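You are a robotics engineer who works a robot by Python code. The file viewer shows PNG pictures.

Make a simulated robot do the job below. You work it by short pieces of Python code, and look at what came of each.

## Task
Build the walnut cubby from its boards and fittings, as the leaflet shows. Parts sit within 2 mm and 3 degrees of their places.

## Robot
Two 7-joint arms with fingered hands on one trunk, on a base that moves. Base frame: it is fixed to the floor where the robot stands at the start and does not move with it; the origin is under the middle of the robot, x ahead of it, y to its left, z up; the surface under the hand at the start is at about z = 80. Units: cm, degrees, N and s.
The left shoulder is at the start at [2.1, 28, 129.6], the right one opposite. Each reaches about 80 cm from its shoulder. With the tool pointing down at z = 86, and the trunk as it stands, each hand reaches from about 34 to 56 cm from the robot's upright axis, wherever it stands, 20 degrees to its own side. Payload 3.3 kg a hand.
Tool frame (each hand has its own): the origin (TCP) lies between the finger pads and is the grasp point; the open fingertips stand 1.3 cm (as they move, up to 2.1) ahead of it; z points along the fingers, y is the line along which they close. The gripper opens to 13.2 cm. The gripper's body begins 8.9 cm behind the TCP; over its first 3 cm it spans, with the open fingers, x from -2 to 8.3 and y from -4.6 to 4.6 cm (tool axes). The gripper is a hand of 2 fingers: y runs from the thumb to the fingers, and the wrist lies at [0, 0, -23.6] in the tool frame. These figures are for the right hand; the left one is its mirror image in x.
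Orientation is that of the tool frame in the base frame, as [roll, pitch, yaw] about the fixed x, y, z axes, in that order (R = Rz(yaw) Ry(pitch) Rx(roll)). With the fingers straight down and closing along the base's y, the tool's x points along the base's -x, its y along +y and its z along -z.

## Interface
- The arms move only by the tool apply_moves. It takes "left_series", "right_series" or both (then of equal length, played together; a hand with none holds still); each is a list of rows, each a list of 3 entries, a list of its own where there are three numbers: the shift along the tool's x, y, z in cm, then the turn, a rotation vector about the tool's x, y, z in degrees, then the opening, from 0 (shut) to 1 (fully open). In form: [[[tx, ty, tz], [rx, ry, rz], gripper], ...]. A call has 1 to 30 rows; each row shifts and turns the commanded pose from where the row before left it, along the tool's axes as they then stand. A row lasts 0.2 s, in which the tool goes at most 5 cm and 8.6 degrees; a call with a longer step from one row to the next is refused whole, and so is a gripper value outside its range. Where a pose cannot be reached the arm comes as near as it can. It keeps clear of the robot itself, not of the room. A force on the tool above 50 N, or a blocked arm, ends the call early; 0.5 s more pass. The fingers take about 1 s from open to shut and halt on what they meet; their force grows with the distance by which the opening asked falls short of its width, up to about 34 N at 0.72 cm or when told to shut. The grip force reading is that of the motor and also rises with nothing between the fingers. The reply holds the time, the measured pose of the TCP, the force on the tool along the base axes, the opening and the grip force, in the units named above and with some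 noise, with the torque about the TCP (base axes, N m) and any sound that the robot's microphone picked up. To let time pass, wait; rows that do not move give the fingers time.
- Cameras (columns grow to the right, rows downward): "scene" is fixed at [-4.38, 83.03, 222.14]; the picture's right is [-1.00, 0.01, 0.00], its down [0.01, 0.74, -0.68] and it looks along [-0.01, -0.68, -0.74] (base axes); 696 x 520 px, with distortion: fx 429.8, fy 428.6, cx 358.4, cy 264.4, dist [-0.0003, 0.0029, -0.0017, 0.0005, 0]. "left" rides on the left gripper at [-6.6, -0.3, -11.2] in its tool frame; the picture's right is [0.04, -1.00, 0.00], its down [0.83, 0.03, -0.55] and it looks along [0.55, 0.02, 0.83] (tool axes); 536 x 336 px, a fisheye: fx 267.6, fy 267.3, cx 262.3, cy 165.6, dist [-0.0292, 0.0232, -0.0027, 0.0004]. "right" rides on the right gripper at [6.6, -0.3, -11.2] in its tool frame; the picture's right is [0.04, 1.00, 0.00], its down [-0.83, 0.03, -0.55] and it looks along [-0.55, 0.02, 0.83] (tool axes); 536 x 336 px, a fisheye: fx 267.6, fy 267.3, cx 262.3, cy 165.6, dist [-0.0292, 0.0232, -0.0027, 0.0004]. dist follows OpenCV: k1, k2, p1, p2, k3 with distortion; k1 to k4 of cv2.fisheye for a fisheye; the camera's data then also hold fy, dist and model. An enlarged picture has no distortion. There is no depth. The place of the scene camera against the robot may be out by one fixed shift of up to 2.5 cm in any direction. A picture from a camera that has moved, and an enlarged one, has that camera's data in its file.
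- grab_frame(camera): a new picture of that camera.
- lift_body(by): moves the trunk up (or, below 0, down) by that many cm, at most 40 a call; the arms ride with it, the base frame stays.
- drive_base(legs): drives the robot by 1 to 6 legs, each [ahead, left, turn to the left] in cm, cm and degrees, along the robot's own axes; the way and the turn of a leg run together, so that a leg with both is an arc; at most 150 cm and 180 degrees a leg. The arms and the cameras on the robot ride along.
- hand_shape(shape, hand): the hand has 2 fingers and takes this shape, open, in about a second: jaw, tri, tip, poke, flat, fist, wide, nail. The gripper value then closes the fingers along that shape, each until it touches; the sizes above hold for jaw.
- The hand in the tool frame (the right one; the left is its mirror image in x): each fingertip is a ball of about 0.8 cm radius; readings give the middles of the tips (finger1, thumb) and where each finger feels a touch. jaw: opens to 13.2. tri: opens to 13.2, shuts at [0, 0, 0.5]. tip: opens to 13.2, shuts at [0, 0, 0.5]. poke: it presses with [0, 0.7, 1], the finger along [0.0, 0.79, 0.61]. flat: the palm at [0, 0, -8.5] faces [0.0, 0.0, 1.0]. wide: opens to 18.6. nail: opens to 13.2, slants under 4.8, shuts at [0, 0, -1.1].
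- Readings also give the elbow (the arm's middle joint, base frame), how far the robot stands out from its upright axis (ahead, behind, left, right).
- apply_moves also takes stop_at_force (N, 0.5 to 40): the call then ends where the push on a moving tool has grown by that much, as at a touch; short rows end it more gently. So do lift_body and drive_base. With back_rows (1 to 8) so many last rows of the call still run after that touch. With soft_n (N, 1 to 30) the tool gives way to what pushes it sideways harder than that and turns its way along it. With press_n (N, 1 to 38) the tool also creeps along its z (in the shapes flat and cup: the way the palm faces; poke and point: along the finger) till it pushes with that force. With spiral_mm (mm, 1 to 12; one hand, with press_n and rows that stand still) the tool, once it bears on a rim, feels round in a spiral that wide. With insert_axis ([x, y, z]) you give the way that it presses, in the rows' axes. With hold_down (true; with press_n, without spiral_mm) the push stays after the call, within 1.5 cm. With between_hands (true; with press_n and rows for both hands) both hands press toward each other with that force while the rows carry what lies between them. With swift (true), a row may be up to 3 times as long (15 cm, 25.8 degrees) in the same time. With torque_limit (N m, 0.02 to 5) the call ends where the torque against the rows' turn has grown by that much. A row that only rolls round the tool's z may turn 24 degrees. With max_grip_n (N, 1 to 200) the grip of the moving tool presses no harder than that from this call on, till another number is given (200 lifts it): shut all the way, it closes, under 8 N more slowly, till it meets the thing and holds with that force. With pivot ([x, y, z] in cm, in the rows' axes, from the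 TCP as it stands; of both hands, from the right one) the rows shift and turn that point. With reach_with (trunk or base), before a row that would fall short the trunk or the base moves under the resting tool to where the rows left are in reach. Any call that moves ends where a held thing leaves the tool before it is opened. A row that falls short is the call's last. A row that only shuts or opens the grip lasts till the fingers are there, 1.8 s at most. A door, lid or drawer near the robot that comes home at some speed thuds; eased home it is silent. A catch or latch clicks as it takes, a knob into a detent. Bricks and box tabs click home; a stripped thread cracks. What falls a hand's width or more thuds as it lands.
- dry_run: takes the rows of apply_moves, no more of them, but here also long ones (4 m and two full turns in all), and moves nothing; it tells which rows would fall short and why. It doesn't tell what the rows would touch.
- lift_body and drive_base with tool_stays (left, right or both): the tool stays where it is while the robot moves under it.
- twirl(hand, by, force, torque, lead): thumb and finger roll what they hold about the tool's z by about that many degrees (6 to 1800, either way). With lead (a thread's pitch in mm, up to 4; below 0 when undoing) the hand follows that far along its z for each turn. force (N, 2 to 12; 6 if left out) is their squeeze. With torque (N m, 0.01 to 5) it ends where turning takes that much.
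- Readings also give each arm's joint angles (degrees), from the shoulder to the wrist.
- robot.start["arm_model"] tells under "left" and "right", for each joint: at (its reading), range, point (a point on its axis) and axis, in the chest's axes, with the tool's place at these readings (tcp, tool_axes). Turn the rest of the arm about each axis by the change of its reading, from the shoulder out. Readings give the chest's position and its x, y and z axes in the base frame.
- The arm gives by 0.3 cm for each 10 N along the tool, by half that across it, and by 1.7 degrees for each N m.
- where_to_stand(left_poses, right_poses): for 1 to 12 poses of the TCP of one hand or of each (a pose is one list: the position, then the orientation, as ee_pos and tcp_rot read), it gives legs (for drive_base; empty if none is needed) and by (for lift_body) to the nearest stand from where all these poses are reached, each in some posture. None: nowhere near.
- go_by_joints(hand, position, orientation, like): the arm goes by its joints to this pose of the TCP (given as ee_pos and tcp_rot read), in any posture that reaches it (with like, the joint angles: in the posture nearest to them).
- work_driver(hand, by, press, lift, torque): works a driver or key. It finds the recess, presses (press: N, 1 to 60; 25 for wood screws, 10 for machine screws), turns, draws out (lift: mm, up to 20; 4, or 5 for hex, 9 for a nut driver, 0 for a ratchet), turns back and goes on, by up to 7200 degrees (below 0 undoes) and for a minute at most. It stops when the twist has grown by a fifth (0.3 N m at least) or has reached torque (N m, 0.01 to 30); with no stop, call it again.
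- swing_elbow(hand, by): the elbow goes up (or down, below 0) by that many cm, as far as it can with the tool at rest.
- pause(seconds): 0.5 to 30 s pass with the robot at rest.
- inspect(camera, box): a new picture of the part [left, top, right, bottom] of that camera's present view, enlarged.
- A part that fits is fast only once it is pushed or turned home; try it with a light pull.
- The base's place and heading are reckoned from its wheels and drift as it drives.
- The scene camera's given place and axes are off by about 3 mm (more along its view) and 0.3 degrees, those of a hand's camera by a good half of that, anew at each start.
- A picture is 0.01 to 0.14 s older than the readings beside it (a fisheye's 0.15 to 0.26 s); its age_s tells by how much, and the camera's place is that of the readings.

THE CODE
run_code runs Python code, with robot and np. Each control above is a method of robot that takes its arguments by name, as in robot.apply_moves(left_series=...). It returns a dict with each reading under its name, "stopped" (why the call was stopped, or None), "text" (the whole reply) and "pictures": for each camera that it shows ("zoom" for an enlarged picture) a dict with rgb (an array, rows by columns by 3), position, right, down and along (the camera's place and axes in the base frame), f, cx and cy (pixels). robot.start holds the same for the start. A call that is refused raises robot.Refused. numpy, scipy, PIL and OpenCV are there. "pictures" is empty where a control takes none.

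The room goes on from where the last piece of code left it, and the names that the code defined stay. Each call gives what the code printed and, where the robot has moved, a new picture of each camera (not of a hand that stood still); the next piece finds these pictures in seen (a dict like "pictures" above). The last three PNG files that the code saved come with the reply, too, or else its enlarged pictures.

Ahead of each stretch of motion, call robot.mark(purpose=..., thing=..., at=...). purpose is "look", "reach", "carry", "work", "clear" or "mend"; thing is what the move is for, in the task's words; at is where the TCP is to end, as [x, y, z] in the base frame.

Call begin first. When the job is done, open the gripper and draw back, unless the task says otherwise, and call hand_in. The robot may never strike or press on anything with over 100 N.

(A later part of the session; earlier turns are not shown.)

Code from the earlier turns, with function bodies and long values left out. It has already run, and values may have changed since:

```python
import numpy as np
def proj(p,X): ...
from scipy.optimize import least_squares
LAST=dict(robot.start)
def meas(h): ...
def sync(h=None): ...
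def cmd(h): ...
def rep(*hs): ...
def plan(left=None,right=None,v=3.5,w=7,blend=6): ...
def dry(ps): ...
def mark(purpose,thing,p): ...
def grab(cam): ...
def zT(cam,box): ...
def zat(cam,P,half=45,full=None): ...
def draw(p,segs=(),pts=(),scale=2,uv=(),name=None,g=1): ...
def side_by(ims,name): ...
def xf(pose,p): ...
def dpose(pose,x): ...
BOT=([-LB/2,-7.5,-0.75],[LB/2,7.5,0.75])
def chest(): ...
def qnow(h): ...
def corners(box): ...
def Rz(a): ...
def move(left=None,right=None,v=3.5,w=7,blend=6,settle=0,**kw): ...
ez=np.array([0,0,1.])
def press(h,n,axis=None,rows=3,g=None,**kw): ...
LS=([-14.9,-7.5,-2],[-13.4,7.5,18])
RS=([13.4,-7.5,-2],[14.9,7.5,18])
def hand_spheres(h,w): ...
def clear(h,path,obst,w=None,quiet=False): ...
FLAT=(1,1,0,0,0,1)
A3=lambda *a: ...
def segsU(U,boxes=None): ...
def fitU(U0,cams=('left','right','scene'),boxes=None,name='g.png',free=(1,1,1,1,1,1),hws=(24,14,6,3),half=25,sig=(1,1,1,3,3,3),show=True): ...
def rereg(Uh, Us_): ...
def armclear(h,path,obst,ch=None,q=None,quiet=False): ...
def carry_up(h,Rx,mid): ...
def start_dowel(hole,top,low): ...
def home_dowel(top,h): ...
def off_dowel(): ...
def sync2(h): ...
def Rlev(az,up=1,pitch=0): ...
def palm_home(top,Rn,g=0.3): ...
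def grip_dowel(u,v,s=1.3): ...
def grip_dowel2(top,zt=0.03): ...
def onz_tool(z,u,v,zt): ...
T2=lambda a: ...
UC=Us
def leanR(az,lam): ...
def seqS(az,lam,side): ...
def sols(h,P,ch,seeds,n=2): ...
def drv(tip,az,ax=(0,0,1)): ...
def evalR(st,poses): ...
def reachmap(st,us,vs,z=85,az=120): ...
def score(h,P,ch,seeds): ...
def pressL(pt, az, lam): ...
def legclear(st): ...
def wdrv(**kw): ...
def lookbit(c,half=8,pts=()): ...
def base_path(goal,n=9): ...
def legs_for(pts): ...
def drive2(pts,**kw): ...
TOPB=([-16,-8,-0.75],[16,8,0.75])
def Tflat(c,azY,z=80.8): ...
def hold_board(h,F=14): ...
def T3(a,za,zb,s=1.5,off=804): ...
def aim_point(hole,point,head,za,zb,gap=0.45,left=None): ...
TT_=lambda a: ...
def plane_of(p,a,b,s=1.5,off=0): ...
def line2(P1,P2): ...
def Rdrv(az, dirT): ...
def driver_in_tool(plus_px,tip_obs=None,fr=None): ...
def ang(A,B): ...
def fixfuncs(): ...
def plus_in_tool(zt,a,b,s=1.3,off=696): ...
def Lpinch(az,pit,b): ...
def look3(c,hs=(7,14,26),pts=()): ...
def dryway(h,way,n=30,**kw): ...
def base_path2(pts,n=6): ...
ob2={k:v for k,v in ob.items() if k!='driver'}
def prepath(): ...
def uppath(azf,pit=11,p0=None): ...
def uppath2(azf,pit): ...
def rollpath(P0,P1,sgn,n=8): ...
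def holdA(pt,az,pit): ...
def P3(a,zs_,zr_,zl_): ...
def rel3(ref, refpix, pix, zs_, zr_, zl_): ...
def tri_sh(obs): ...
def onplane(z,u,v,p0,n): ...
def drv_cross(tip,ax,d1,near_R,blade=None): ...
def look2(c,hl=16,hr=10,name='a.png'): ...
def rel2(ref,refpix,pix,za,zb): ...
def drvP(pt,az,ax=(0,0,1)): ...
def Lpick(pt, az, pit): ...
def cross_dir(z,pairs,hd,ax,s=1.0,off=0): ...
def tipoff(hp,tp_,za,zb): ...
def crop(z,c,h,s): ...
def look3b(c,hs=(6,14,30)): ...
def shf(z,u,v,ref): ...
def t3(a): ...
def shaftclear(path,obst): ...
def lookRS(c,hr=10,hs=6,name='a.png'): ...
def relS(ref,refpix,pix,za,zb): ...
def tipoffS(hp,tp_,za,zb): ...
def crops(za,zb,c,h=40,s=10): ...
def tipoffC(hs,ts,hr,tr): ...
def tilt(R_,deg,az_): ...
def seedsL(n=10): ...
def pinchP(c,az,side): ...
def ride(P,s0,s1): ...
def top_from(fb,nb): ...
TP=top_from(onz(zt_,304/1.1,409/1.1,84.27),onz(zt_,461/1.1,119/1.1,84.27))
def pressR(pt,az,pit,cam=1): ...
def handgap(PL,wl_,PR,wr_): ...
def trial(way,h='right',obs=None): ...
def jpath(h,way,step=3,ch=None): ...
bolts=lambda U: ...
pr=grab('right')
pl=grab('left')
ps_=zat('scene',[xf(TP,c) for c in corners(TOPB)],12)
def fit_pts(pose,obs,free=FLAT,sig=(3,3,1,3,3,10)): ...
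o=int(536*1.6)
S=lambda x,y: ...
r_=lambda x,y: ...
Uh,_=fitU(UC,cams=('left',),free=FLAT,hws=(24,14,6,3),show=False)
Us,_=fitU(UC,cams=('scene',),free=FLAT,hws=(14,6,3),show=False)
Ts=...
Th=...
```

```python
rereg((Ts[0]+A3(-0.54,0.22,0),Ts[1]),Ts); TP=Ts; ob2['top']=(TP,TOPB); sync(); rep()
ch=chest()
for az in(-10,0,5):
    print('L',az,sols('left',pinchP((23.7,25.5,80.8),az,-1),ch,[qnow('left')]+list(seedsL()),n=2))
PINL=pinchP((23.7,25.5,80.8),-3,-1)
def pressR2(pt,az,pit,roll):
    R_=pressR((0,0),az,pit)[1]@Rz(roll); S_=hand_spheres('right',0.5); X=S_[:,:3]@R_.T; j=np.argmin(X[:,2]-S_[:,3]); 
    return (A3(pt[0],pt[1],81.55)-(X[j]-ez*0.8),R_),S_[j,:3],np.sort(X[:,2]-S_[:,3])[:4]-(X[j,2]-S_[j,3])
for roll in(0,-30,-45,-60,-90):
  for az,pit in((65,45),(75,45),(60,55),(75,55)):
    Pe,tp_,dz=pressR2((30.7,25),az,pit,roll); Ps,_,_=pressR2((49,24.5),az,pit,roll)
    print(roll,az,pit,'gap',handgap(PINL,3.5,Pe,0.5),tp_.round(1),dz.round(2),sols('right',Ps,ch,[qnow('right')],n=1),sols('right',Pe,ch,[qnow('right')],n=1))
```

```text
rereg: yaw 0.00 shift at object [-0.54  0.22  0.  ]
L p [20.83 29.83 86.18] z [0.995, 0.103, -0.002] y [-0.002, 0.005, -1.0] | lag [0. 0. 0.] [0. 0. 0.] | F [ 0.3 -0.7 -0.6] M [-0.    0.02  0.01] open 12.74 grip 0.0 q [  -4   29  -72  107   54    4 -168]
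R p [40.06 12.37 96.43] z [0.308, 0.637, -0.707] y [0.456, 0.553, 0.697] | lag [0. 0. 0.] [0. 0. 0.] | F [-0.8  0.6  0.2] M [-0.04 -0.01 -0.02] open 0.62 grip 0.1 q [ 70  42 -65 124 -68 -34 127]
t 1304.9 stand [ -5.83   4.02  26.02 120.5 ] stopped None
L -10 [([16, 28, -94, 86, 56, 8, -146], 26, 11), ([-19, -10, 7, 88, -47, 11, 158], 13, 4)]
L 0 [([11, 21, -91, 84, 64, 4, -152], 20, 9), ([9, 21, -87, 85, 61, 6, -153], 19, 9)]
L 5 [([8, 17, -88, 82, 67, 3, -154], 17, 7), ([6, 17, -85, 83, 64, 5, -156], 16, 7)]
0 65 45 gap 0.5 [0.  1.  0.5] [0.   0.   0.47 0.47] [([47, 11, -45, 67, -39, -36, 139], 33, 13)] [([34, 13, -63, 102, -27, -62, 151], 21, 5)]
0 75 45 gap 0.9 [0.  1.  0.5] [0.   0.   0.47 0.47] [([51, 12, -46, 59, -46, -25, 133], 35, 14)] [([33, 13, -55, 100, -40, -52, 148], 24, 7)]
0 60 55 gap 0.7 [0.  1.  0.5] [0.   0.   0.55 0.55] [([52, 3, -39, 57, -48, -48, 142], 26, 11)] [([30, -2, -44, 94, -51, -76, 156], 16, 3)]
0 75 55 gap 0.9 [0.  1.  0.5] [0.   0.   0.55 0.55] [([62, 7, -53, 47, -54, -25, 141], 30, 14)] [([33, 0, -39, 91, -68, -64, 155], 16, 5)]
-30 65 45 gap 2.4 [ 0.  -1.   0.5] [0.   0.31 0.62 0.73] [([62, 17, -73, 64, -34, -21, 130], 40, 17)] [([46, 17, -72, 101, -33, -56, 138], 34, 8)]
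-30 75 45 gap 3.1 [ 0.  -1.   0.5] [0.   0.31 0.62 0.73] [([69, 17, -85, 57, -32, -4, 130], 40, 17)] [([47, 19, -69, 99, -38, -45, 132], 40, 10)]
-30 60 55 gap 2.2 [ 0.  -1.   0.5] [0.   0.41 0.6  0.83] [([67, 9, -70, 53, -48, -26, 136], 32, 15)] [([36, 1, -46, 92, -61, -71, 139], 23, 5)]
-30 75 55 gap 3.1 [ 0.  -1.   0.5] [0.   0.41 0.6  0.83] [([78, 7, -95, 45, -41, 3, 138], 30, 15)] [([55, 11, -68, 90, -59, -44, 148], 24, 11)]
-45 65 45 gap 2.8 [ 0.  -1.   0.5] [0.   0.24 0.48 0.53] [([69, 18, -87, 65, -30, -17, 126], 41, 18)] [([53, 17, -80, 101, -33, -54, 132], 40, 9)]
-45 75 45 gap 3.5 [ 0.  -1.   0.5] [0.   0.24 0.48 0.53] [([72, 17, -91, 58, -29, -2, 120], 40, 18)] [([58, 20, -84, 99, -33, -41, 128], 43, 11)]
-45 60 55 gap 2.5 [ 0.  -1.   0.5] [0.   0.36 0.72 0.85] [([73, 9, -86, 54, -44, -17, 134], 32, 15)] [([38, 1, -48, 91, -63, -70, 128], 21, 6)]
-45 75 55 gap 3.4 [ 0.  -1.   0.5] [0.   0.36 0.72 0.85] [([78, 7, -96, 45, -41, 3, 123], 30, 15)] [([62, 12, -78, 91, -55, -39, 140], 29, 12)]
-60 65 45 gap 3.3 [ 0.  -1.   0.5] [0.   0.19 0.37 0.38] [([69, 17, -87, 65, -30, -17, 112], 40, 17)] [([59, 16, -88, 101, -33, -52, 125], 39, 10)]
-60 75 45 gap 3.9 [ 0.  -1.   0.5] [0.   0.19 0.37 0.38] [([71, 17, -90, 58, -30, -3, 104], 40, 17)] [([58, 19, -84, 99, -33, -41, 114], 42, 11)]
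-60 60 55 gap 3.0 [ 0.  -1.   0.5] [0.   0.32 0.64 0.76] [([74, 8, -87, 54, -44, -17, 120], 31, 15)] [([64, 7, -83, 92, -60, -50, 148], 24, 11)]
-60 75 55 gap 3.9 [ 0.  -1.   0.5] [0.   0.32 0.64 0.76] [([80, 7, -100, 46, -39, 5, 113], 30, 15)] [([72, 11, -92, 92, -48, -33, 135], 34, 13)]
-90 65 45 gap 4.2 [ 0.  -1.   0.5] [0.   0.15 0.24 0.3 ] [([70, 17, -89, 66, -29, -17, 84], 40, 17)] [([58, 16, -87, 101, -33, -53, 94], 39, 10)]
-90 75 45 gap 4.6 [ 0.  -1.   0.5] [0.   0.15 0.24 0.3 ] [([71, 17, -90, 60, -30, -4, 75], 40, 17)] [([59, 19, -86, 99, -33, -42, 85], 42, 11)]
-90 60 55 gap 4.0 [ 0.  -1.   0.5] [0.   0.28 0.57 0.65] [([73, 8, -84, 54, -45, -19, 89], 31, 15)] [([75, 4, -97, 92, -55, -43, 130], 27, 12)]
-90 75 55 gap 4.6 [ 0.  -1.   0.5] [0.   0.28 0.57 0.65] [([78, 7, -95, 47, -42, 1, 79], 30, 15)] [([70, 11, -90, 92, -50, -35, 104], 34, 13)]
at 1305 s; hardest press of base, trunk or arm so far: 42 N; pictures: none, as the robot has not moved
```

```python
pl=grab('left'); 
seg=[(A3(25.4,5,80.05),A3(25.4,44,80.05)),(A3(25.4,5,77.05),A3(25.4,44,77.05))]
draw(pl,segs=seg+segsU(TP,(TOPB,)),scale=2.4,name='a.png')
AZT=np.degrees(np.arctan2(TP[1][1,1],TP[1][0,1])); print(AZT)
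cpt=A3(TP[0][0]+6.3,TP[0][1],0); print('contact in top frame',TP[1].T@(cpt-TP[0]))
PS,_,_=pressR2(cpt,72,52,-75); PE=(PS[0]-A3(TP[0][0]-24.15,0,0),PS[1])
PINL=pinchP(xf((A3(24.15,TP[0][1],80.8),TP[1]),[0,-0.5,0]),AZT,-1); print(PINL[0],handgap(PINL,4,PE,0.3))
WL=[(PINL[0]-PINL[1][:,2]*1.0,PINL[1],0.32)]
WR=[(PS[0]+A3(-1.5,-2,5),PS[1],0.0),(PS[0]+ez*0.7,PS[1],0.0)]
pp=plan(left=WL,right=WR); dry(pp)
for h in pp: clear(h,pp[h],ob2); armclear(h,pp[h],ob2)
print(dryway('right',WR+[PS,PE])); pr_=plan(right=WR+[PS,PE])['right']; armclear('right',pr_,ob2); clear('right',pr_,ob2); jpath('right',WR+[PS,PE],2)
```

```text
-10.14982284530637
contact in top frame [ -1.11   6.2  -80.8 ]
[23.66 25.71 80.8 ] 3.8
dry(8): every row is in reach
left fingertips at the last pose, as now bent (base frame): [[26.2, 22.4, 73.8], [26.2, 22.4, 88.0]]
right fingertips at the last pose, as now bent (base frame): [[52.8, 20.7, 84.3], [51.6, 19.5, 83.0]]
left {'table': (1.4, 7, [-0.0, 2.9, 0.5])}
left arm {}
right {'table': (2.3, 7, [0.0, -0.8, 0.5]), 'top': (0.8, 7, [0.0, -0.8, 0.5]), 'bolts': (3.7, 7, [0.0, -3.9, -4.5])}
right arm {}
(14, 'every row is in reach')
right arm {}
right {'table': (1.6, 13, [0.0, -0.8, 0.5]), 'top': (0.1, 10, [0.0, -0.8, 0.5]), 'bolts': (-1.0, 8, [0.0, -3.4, -3.5])}
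   0 [40.6 13.2 95.9] [ 75  42 -73 120 -61 -32 124] e0.0 m23
   2 [43.3 17.2 93.1] [ 74  34 -76 103 -55 -27 114] e0.0 m28
   4 [46.5 22.  89.8] [ 73  22 -75  79 -53 -21 100] e0.0 m31
   6 [49.  25.6 84.9] [ 70  10 -74  52 -47 -14  85] e0.0 m33
   8 [44.2 26.  83.4] [ 63  12 -70  65 -47 -25  87] e0.0 m34
   10 [37.6 26.  83.4] [ 57  12 -67  81 -51 -38  94] e0.0 m33
   12 [32.  26.  83.4] [ 52  11 -66  91 -54 -48 100] e0.0 m29
   13 [30.9 26.  83.4] [ 50  10 -65  92 -55 -50 100] e0.0 m28
at 1305 s; hardest press of base, trunk or arm so far: 42 N; pictures: scene, a.png
```

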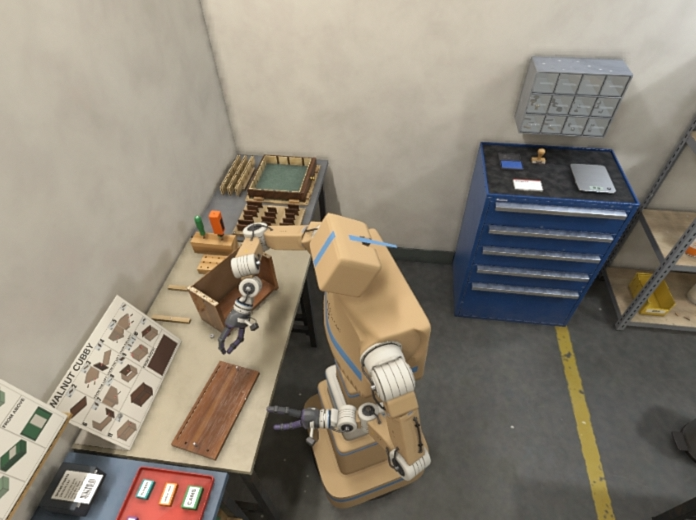

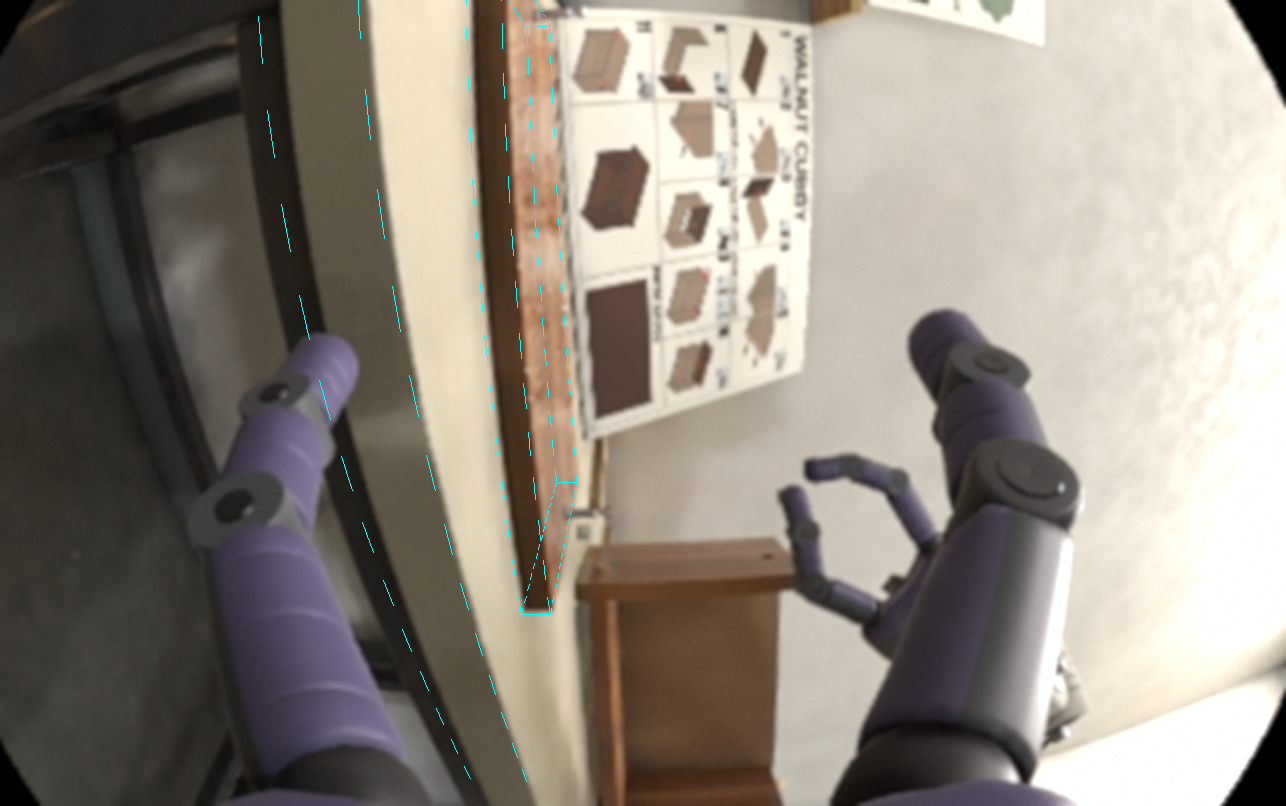

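```python
mark('reach','top',PS[0]); r=move(left=WL,right=WR,v=2.8,w=6)
r=move(right=[(PS[0]-ez*0.8,PS[1])],v=0.35,stop_at_force=4); rep()
ps_=zat('scene',[xf(TP,c) for c in corners(TOPB)]+[PINL[0]],14); draw(ps_,segs=segsU(TP,(TOPB,)),pts=[A3(cpt[0],cpt[1],81.55)],scale=1.6,name='a.png')
```

```text
>> hardest press of base, trunk or arm so far: 42 N
>> hardest press of base, trunk or arm so far: 42 N
>> stopped in row 7 (right hand): the force on the tool changed by as much as was asked; the commanded pose now lies on the row's line, as far along as the tool got
L p [22.72 25.88 80.87] z [0.985, -0.172, 0.002] y [0.002, -0.0, -1.0] | lag [ 0.05 -0.01  0.07] [-0.  -0.1  0.3] | F [0.4 0.4 0.2] M [-0.02  0.02 -0.01] open 4.32 grip 0.0 q [   3   29  -74   91   41   15 -155]
R p [49.27 26.19 82.9 ] z [0.192, 0.586, -0.788] y [0.481, 0.643, 0.596] | lag [0. 0. 0.] [0. 0. 0.] | F [ 0.  -0.4  0.4] M [ 0.04 -0.01  0.04] open 0.02 grip 33.9 q [ 69   8 -74  48 -45 -13  82]
t 1310.0 stand [ -5.83   4.02  26.02 120.46] stopped stopped in row 7 (right hand): the force on the tool changed by as much as was asked; the commanded pose now lies on the row's line, as far along as the tool got
at 1310 s; hardest press of base, trunk or arm so far: 42 N; pictures: scene, right, left, a.png
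```

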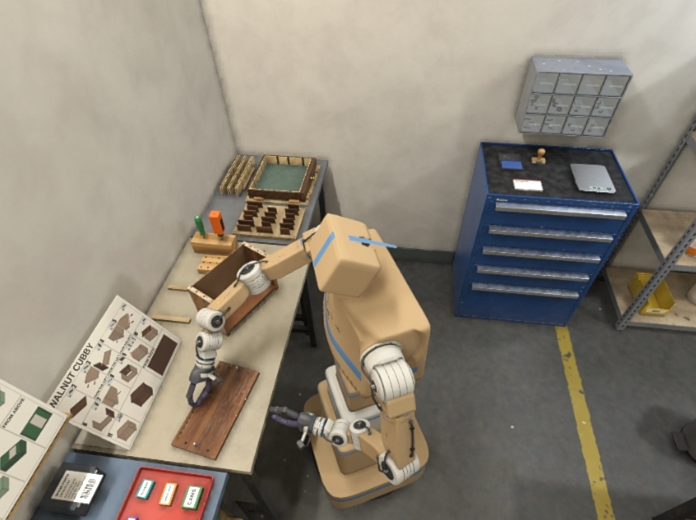

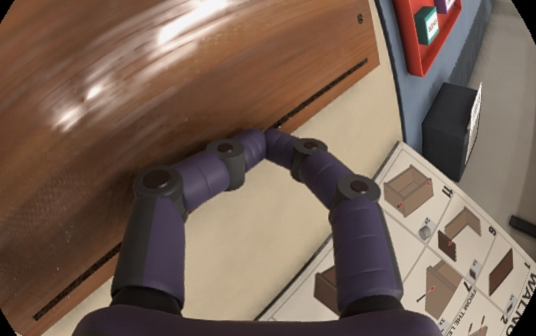

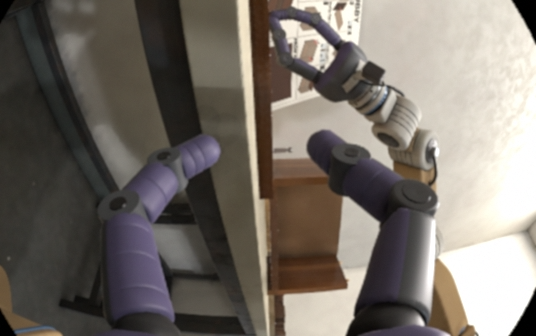

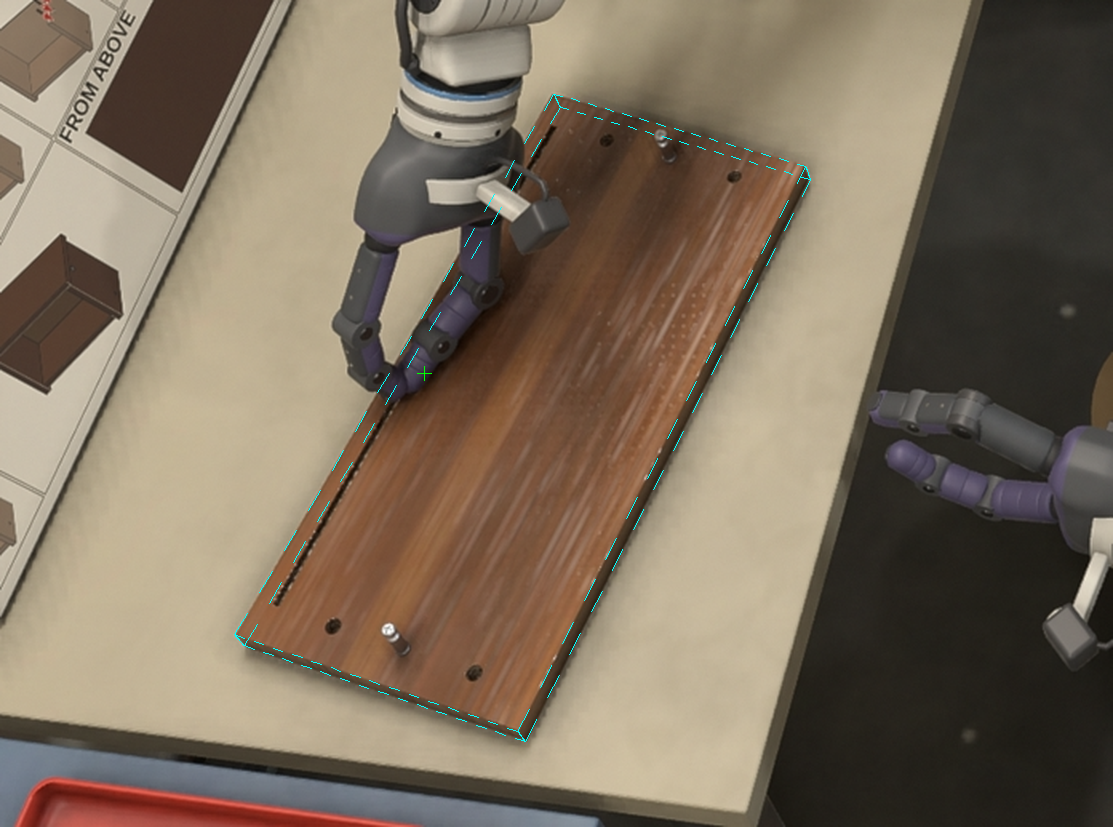

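```python
za=zT('left',[250,0,340,90]); draw(za,scale=1.5,name='a.png'); print(LAST['text'][-900:])
```

```text
]
right_tcp_rot: [142.9, -9.1, 143.5]
right_wrist_force: [0.0, -0.4, 0.4]
right_ft_torque: [0.04, -0.01, 0.04]
right_opening: 0.02
right_grip_force: 33.9
right_shape: jaw
right_fingertips: [[-0.02, 0.47, 0.45], [0.04, -0.44, 0.27]]
right_joint angles: [68.9, 7.8, -74.4, 48.0, -44.7, -13.2, 81.8]
right_elbow: [32.39, -13.63, 110.22]
right joints allow a turn about the tool's z of: [170.0, -310.0]
trunk travel left (down, up): [-48.7, 27.4]
robot x, y, heading: [-5.14, 4.18, 19.5]
stands out: [62.0, 30.8, 47.0, 36.5]
chest position: [-4.44, 4.47, 120.46]
chest axes: [[0.9418, 0.3353, -0.0261], [-0.3354, 0.9421, -0.0004], [0.0244, 0.0092, 0.9997]]
hardest press of base, trunk or arm so far: 42 N
stops so far: 5, the hardest at 51 N
stopped in row 7 (right hand): the force on the tool changed by as much as was asked; the commanded pose now lies on the row's line, as far along as the tool got
at 1310 s; hardest press of base, trunk or arm so far: 42 N; pictures: a.png
```

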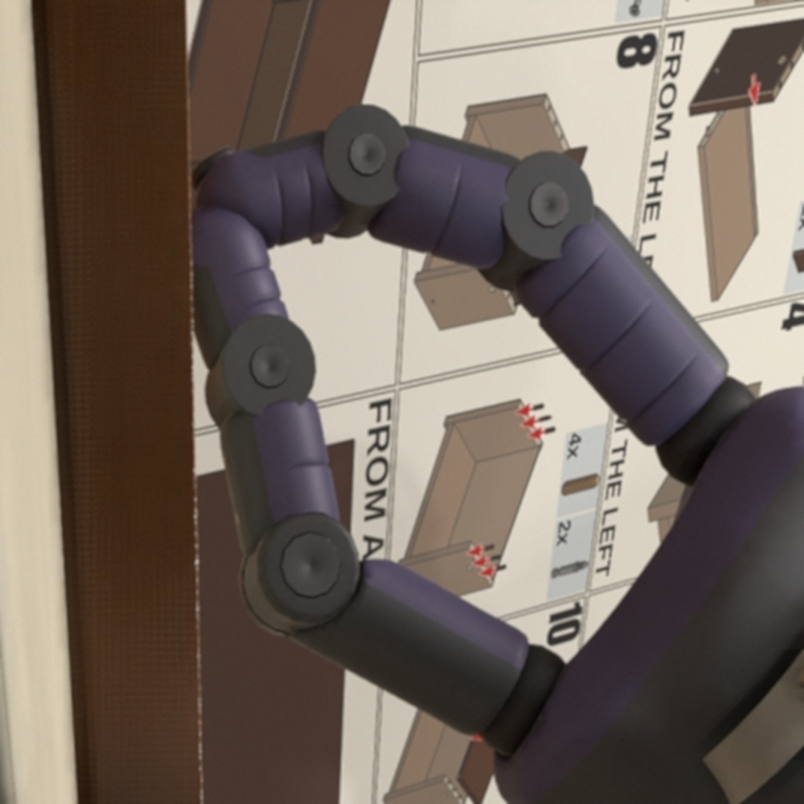

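```python
p,R=cmd('right'); mark('work','top',p-A3(14.5,0,0))
press('right',14,axis=(0,0,-1),rows=2); rep('right')
p,R=cmd('right'); ax=[float(x) for x in R.T@A3(0,0,-1)]
r=move(right=[(p-A3(14.5,0,0),R)],v=1.1,press_n=14,insert_axis=ax); rep()
TP2=(TP[0]-A3(14.5,0,0),TP[1])
ps_=zat('scene',[xf(TP2,c) for c in corners(TOPB)]+[PINL[0]],14); draw(ps_,segs=segsU(TP2,(TOPB,)),scale=1.6,name='a.png')
```

```text
>> hardest press of base, trunk or arm so far: 42 N
pressed [-0.01 -0.13 -0.2 ] mean [-0.56, -1.81, 8.52]
R p [49.27 26.06 82.7 ] z [0.194, 0.589, -0.784] y [0.482, 0.639, 0.6] | lag [0. 0. 0.] [0. 0. 0.] | F [-0.6 -2.9 11.6] M [ 0.01 -0.02  0.02] open 0.02 grip 34.1 q [ 68   8 -74  47 -44 -13  81]
t 1310.8 stand [ -5.83   4.02  26.02 120.56] stopped None
>> hardest press of base, trunk or arm so far: 42 N
L p [22.72 25.86 80.88] z [0.985, -0.172, 0.002] y [0.002, -0.0, -1.0] | lag [ 0.05 -0.03  0.08] [-0.  -0.1  0.3] | F [ 0.1 -0.2  0.2] M [-0.    0.01 -0.04] open 4.32 grip 0.1 q [   3   29  -74   91   41   15 -155]
R p [35.01 26.04 82.46] z [0.201, 0.591, -0.781] y [0.482, 0.635, 0.604] | lag [0. 0. 0.] [0. 0. 0.] | F [ 5.3 -0.9 14.1] M [ 0.06 -0.14 -0.06] open 0.02 grip 13.1 q [ 57  13 -73  86 -47 -42  99]
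t 1314.5 stand [ -5.82   4.02  26.02 120.43] stopped None
at 1315 s; hardest press of base, trunk or arm so far: 42 N; pictures: scene, right, a.png
```

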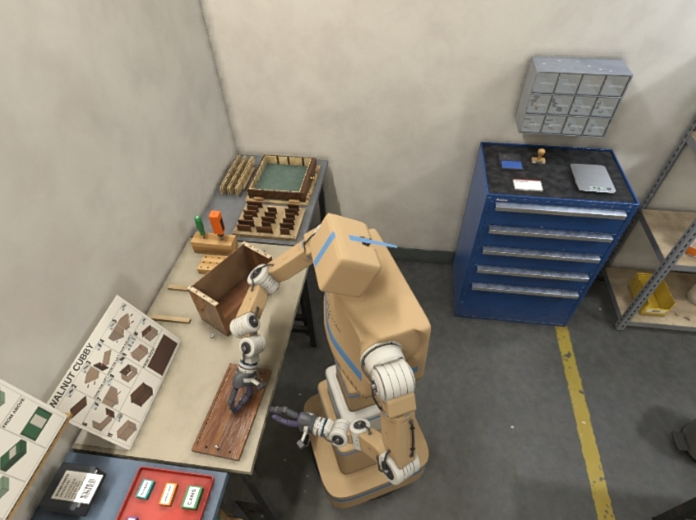

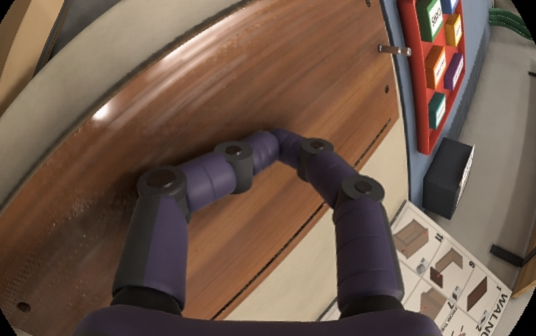

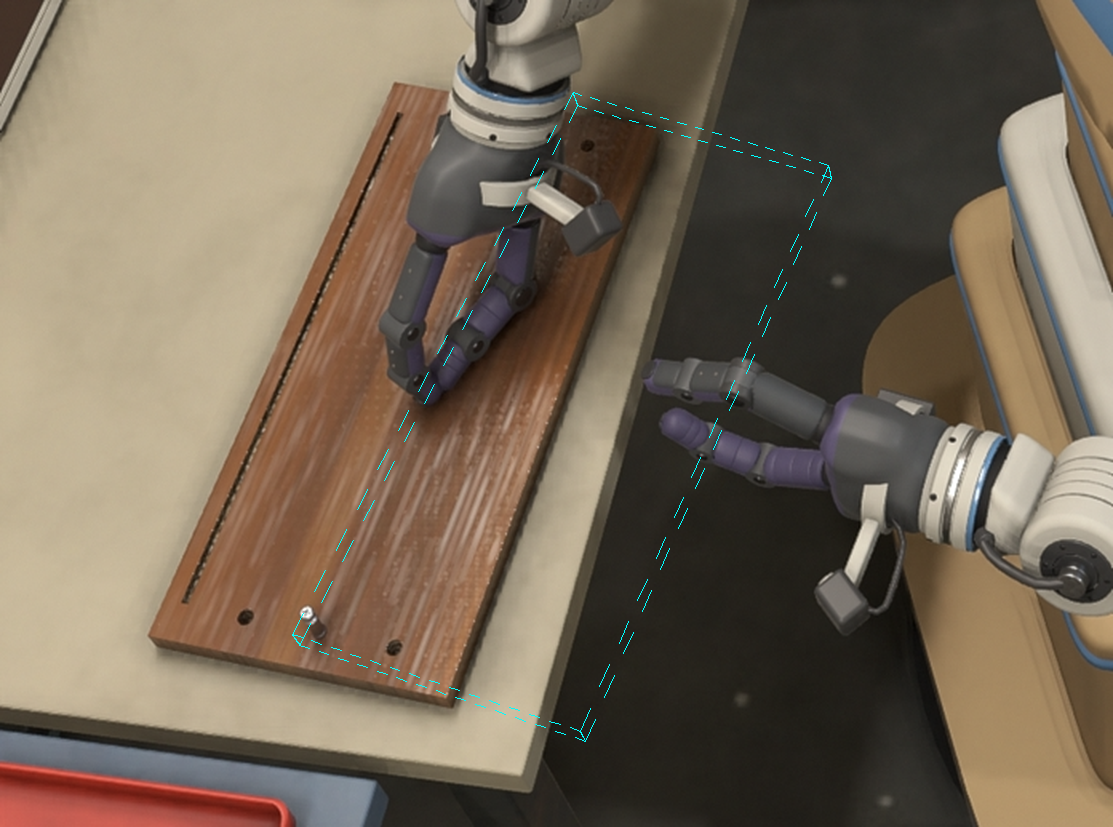

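```python
print(LAST['right_fingertips'],[ (k,v) for k,v in LAST.items() if 'touch' in k])
za=zat('left',[meas('right')[0],meas('right')[0]-meas('right')[1][:,2]*6],30)
S=lambda x,y:(x/1.6,y/1.6)
TP=fit_pts((TP[0]-A3(6,0,0),TP[1]),[(ps_,[-14.15,-0.5,3.47],S(306,613)),(ps_,[14.15,-4.5,.75],S(587,146)),(ps_,[-14.15,3.5,.75],S(245,617)),(ps_,[-14.15,-4.5,.75],S(394,647)),(ps_,[16,8,.75],S(394,83))])
azof=lambda U:np.degrees(np.arctan2(U[1][1,1],U[1][0,1])); print(TP[0],azof(TP)); ob2['top']=(TP,TOPB)
draw(za,scale=1.6,name='a.png')
```

```text
[[0.04, 0.99, 0.63], [-0.04, 0.18, 0.04]] []
d [ 0.34 -0.08  0.    0.    0.    5.98] res [ 0.  -0.3 -0.2  0.6  0.3 -0.1 -0.   0.4 -0.1 -0.5]
[36.93 25.54 80.8 ] -4.165575626468782
at 1315 s; hardest press of base, trunk or arm so far: 42 N; pictures: a.png
```

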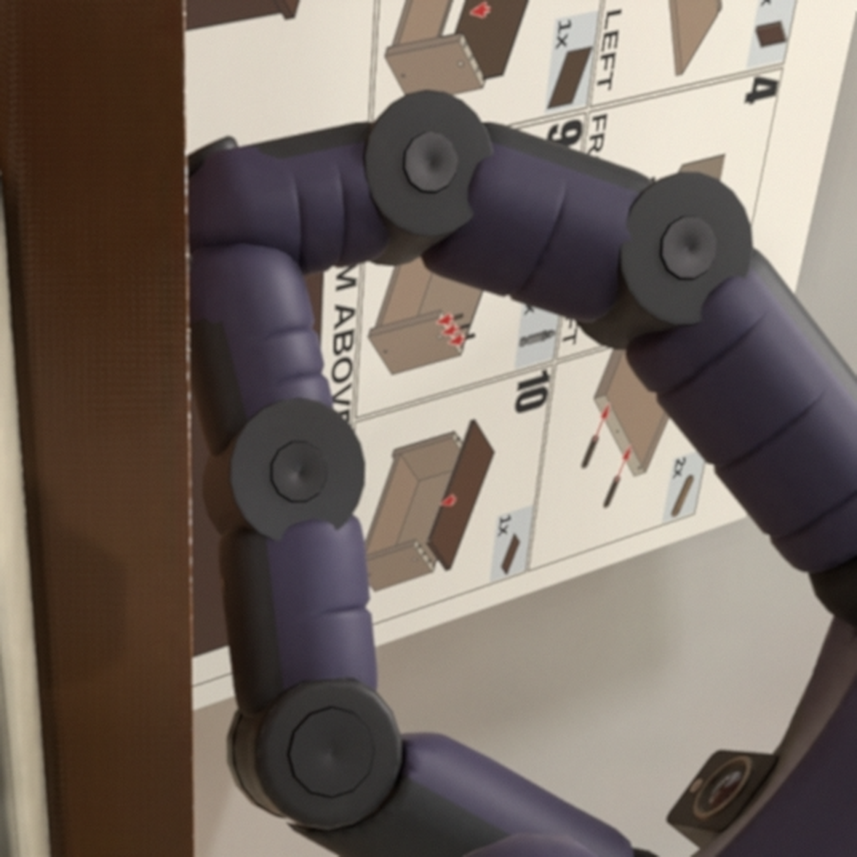

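```python
ob2.pop('bolts',None)
def setbolts(U): 
    ob2['top']=(U,TOPB); ob2['b1']=(U,([13.7,-0.9,0],[14.6,-0.1,3.5])); ob2['b2']=(U,([-14.6,-0.9,0],[-13.7,-0.1,3.5]))
setbolts(TP); ch=chest()
PINL=pinchP((23.66,25.6,80.8),-6,-1)
for az,pit,roll in((72,40,0),(72,45,0),(72,40,-12),(80,40,-12),(65,40,-12)):
    cpt=xf(TP,[2.6,6.0,0]); PS,_,dz=pressR2(cpt,az,pit,roll); PE=(PS[0]-A3(12.8,0,0),PS[1])
    p,R=cmd('right'); WR=[(p+A3(0.5,-0.3,1.8),R,0.02),(PS[0]+ez*1.8,PS[1],0.02),(PS[0]+ez*0.5,PS[1],0.02)]
    print(az,pit,roll,cpt.round(1),handgap(PINL,4.3,PE,0.3),dryway('right',WR+[PS,PE]))
    pr_=plan(right=WR+[PS,PE])['right']; armclear('right',pr_,ob2); clear('right',pr_,ob2)
    print(sols('right',PS,ch,[qnow('right')],1),sols('right',PE,ch,[qnow('right')],1))
```

```text
72 40 0 [42.7 22.5 80.8] 2.1 (18, 'every row is in reach')
right arm {'B': (7.5, 11), 'b1': (6.2, 13)}
right {'table': (1.5, 17, [0.0, 0.9, 0.5]), 'top': (-0.0, 17, [0.0, 0.9, 0.5]), 'b1': (3.3, 13, [-3.0, -0.3, -13.5])}
[([32, 16, -38, 86, -41, -37, 132], 39, 11)] [([36, 24, -71, 109, -19, -51, 148], 24, 6)]
72 45 0 [42.7 22.5 80.8] 2.0 (18, 'every row is in reach')
right arm {'B': (7.2, 11), 'b1': (7.3, 13)}
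right {'table': (1.4, 13, [0.0, 0.9, 0.5]), 'top': (-0.1, 13, [0.0, 0.9, 0.5]), 'b1': (4.2, 14, [0.0, 2.4, -10.7])}
[([35, 12, -35, 84, -49, -43, 135], 35, 11)] [([30, 17, -55, 107, -38, -57, 150], 22, 5)]
72 40 -12 [42.7 22.5 80.8] 4.0 (16, 'every row is in reach')
right arm {'B': (5.6, 10), 'b1': (6.5, 11)}
right {'table': (1.5, 15, [0.0, -0.9, 0.5]), 'top': (-0.0, 15, [0.0, -0.9, 0.5]), 'b1': (3.4, 11, [0.0, -2.4, -10.7])}
[([39, 20, -46, 83, -39, -31, 127], 43, 14)] [([38, 26, -70, 108, -22, -48, 139], 33, 8)]
80 40 -12 [42.7 22.5 80.8] 4.3 (15, 'every row is in reach')
right arm {'B': (2.9, 9), 'A': (7.8, 7), 'b1': (6.5, 11)}
right {'table': (1.5, 14, [0.0, -0.9, 0.5]), 'B': (5.9, 9, [0.0, 0.0, -25.0]), 'top': (-0.0, 14, [0.0, -0.9, 0.5]), 'b1': (3.3, 11, [0.0, -2.4, -10.7])}
[([48, 24, -57, 78, -40, -18, 130], 42, 17)] [([38, 26, -64, 105, -32, -38, 137], 35, 9)]
65 40 -12 [42.7 22.5 80.8] 3.6 (17, 'every row is in reach')
right arm {'b1': (6.3, 12)}
right {'table': (1.5, 16, [0.0, -0.9, 0.5]), 'top': (-0.0, 16, [0.0, -0.9, 0.5]), 'b1': (3.4, 12, [-3.0, -0.3, -13.5])}
[([34, 18, -44, 88, -33, -40, 127], 41, 12)] [([42, 25, -80, 109, -11, -55, 143], 29, 7)]
at 1315 s; hardest press of base, trunk or arm so far: 42 N; pictures: scene
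```

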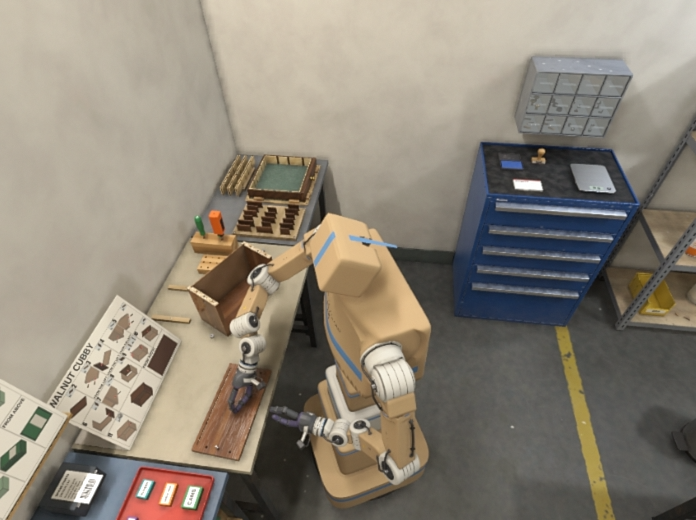

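```python
cpt=xf(TP,[2.6,5.8,0]); PS,_,dz=pressR2(cpt,70,42,-5)
p,R=cmd('right'); WR=[(p+A3(0.5,-0.3,1.8),R,0.02),(PS[0]+ez*1.8,PS[1],0.02),(PS[0]+ez*0.5,PS[1],0.02)]
mark('mend','top',PS[0]); r=move(right=WR,v=2.5,w=7,blend=3)
r=move(right=[(PS[0]-ez*0.8,PS[1])],v=0.35,stop_at_force=4); rep('right')
p,R=cmd('right'); mark('work','top',p-A3(7,0,0)); press('right',14,axis=(0,0,-1),rows=2)
p,R=cmd('right'); ax=[float(x) for x in R.T@A3(0,0,-1)]
r=move(right=[(p-A3(7,0,0),R)],v=1.0,press_n=14,insert_axis=ax); rep('right')
TP2=(TP[0]-A3(7,0,0),TP[1])
ps_=zat('scene',[xf(TP2,c) for c in corners(TOPB)]+[PINL[0]],14); draw(ps_,segs=segsU(TP2,(TOPB,)),scale=1.6,name='a.png')
```

```text
>> hardest press of base, trunk or arm so far: 42 N
>> hardest press of base, trunk or arm so far: 42 N
>> stopped in row 3 (right hand): the force on the tool changed by as much as was asked; the commanded pose now lies on the row's line, as far along as the tool got
R p [43.23 22.05 83.  ] z [0.239, 0.703, -0.67] y [0.959, -0.278, 0.052] | lag [0. 0. 0.] [0. 0. 0.] | F [1.5 0.4 2. ] M [ 0.03 -0.01 -0.01] open 0.16 grip 0.1 q [ 40  20 -47  85 -41 -35 139]
t 1318.8 stand [ -5.82   4.02  26.02 120.6 ] stopped stopped in row 3 (right hand): the force on the tool changed by as much as was asked; the commanded pose now lies on the row's line, as far along as the tool got
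>> hardest press of base, trunk or arm so far: 42 N
pressed [0.09 0.05 0.01] mean [-0.58, 0.44, 9.1]
>> hardest press of base, trunk or arm so far: 42 N
R p [36.52 22.04 83.02] z [0.249, 0.702, -0.668] y [0.957, -0.283, 0.06] | lag [0. 0. 0.] [0. 0. 0.] | F [ 7.1 -0.3 15.8] M [ 0.13  0.02 -0.07] open 0.4 grip 0.1 q [ 32  20 -50  99 -37 -46 140]
t 1321.8 stand [ -5.83   4.02  26.02 120.5 ] stopped None
at 1322 s; hardest press of base, trunk or arm so far: 42 N; pictures: scene, right, a.png
```

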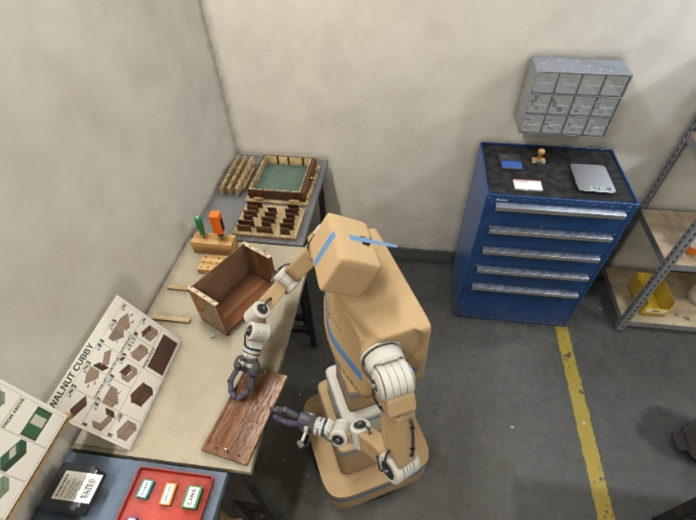

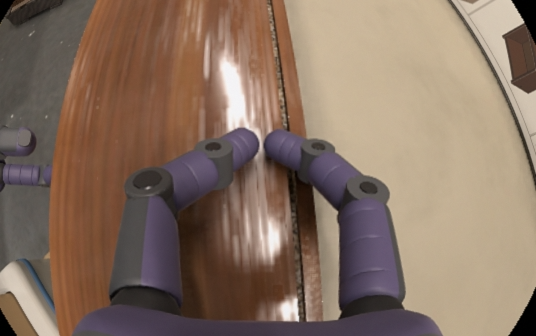

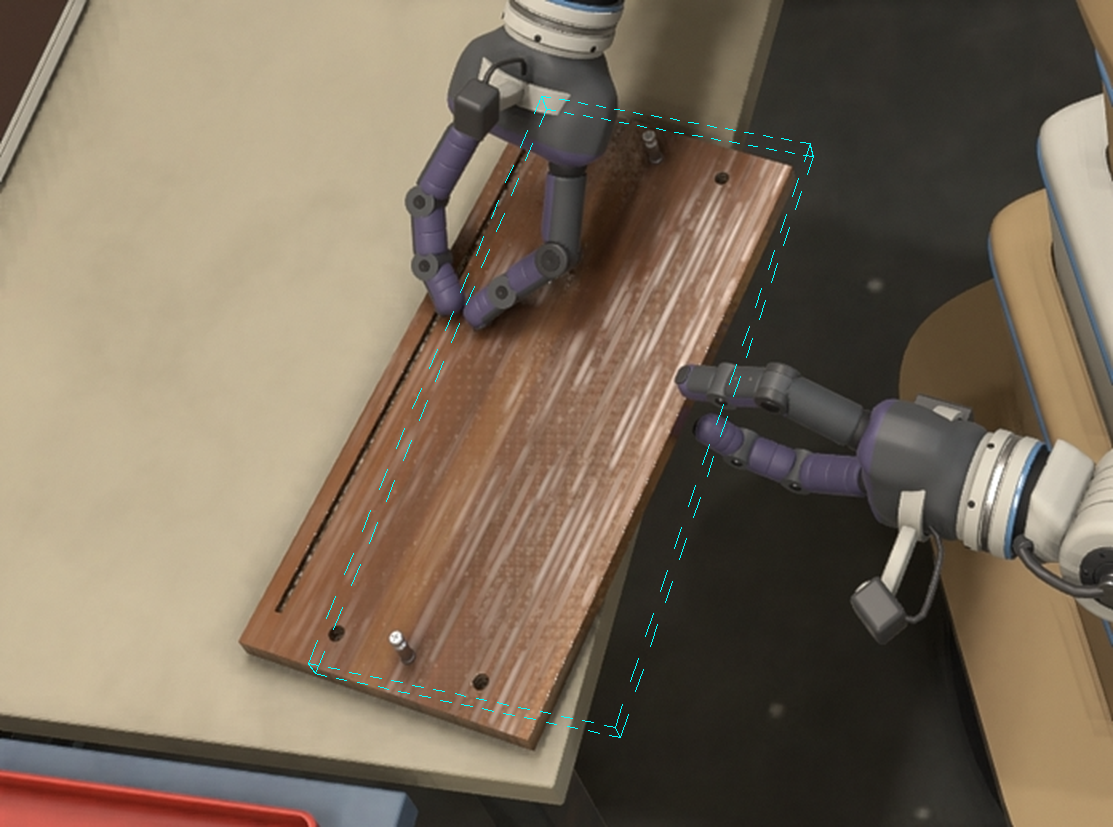

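```python
TPold=TP
TP=fit_pts(TP2,[(ps_,[-14.15,-0.5,3.47],S(396,639)),(ps_,[14.15,-0.5,3.47],S(649,136)),(ps_,[14.15,-4.5,.75],S(721.5,178)),(ps_,[-14.15,3.5,.75],S(336,633.5)),(ps_,[-14.15,-4.5,.75],S(480.5,681))])
print(TP[0],azof(TP)); setbolts(TP)
p,R=meas('right'); print(LAST['right_fingertips'],[TP[1].T@(p+R@np.array(t)-TP[0]) for t in LAST['right_fingertips']])
```

```text
d [ 2.25  0.49  0.    0.    0.   -6.13] res [-0.2 -1.  -0.6  0.4 -0.1  1.   0.5 -0.4  0.3  0.4]
[32.17 26.04 80.8 ] -10.298210051934808
[[-0.04, 0.88, 0.55], [-0.06, -0.92, 0.42]] [array([2.87, 5.93, 1.88]), array([2.79, 4.13, 1.84])]
at 1322 s; hardest press of base, trunk or arm so far: 42 N; pictures: none, as the robot has not moved
```

```python
p,R=cmd('right'); TP2=(TP[0]+A3(-2.2,0.15,0),Rz(-2.5)@TP[1])
e=xf(TP2,[0,-8,0]); Yd=TP2[1][:,1]; k=(23.55-e[0])/Yd[0]; PL1=pinchP(e+Yd*k,azof(TP2),-1); print(PL1[0],'depth',k)
print(dryway('left',[PL1,(PL1[0]-Yd*6,PL1[1])]))
mark('work','top',p-A3(2.4,0,0))
r=move(right=[(p-A3(2.4,0,0),R)],left=[(PL1[0],PL1[1],0.28)],v=0.5,w=2); rep()
ps_=zat('scene',[xf(TP2,c) for c in corners(TOPB)]+[PINL[0]],14); side_by([draw(ps_,segs=segsU(TP2,(TOPB,)),scale=1.6),draw(zat('left',[meas('left')[0]],75),scale=1.3)],'a.png')
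```

```text
[23.55 27.64 80.8 ] depth 1.4119743165519547
(5, 'every row is in reach')
>> hardest press of base, trunk or arm so far: 42 N
L p [23.61 27.6  80.85] z [0.976, -0.216, 0.0] y [-0.001, -0.003, -1.0] | lag [ 0.06 -0.05  0.05] [-0.2  0.   0.3] | F [0.  0.5 0.5] M [-0.03 -0.   -0.04] open 3.62 grip 0.0 q [   6   32  -73   90   37   16 -151]
R p [34.04 22.21 82.98] z [0.247, 0.703, -0.667] y [0.958, -0.282, 0.057] | lag [-0.09  0.17 -0.04] [0.1 0.1 0. ] | F [ 4.3  0.9 14.9] M [ 0.16  0.07 -0.07] open 0.24 grip 0.1 q [ 30  20 -51 103 -35 -49 140]
t 1323.7 stand [ -5.83   4.02  26.02 120.5 ] stopped None
at 1324 s; hardest press of base, trunk or arm so far: 42 N; pictures: scene, right, left, a.png
```

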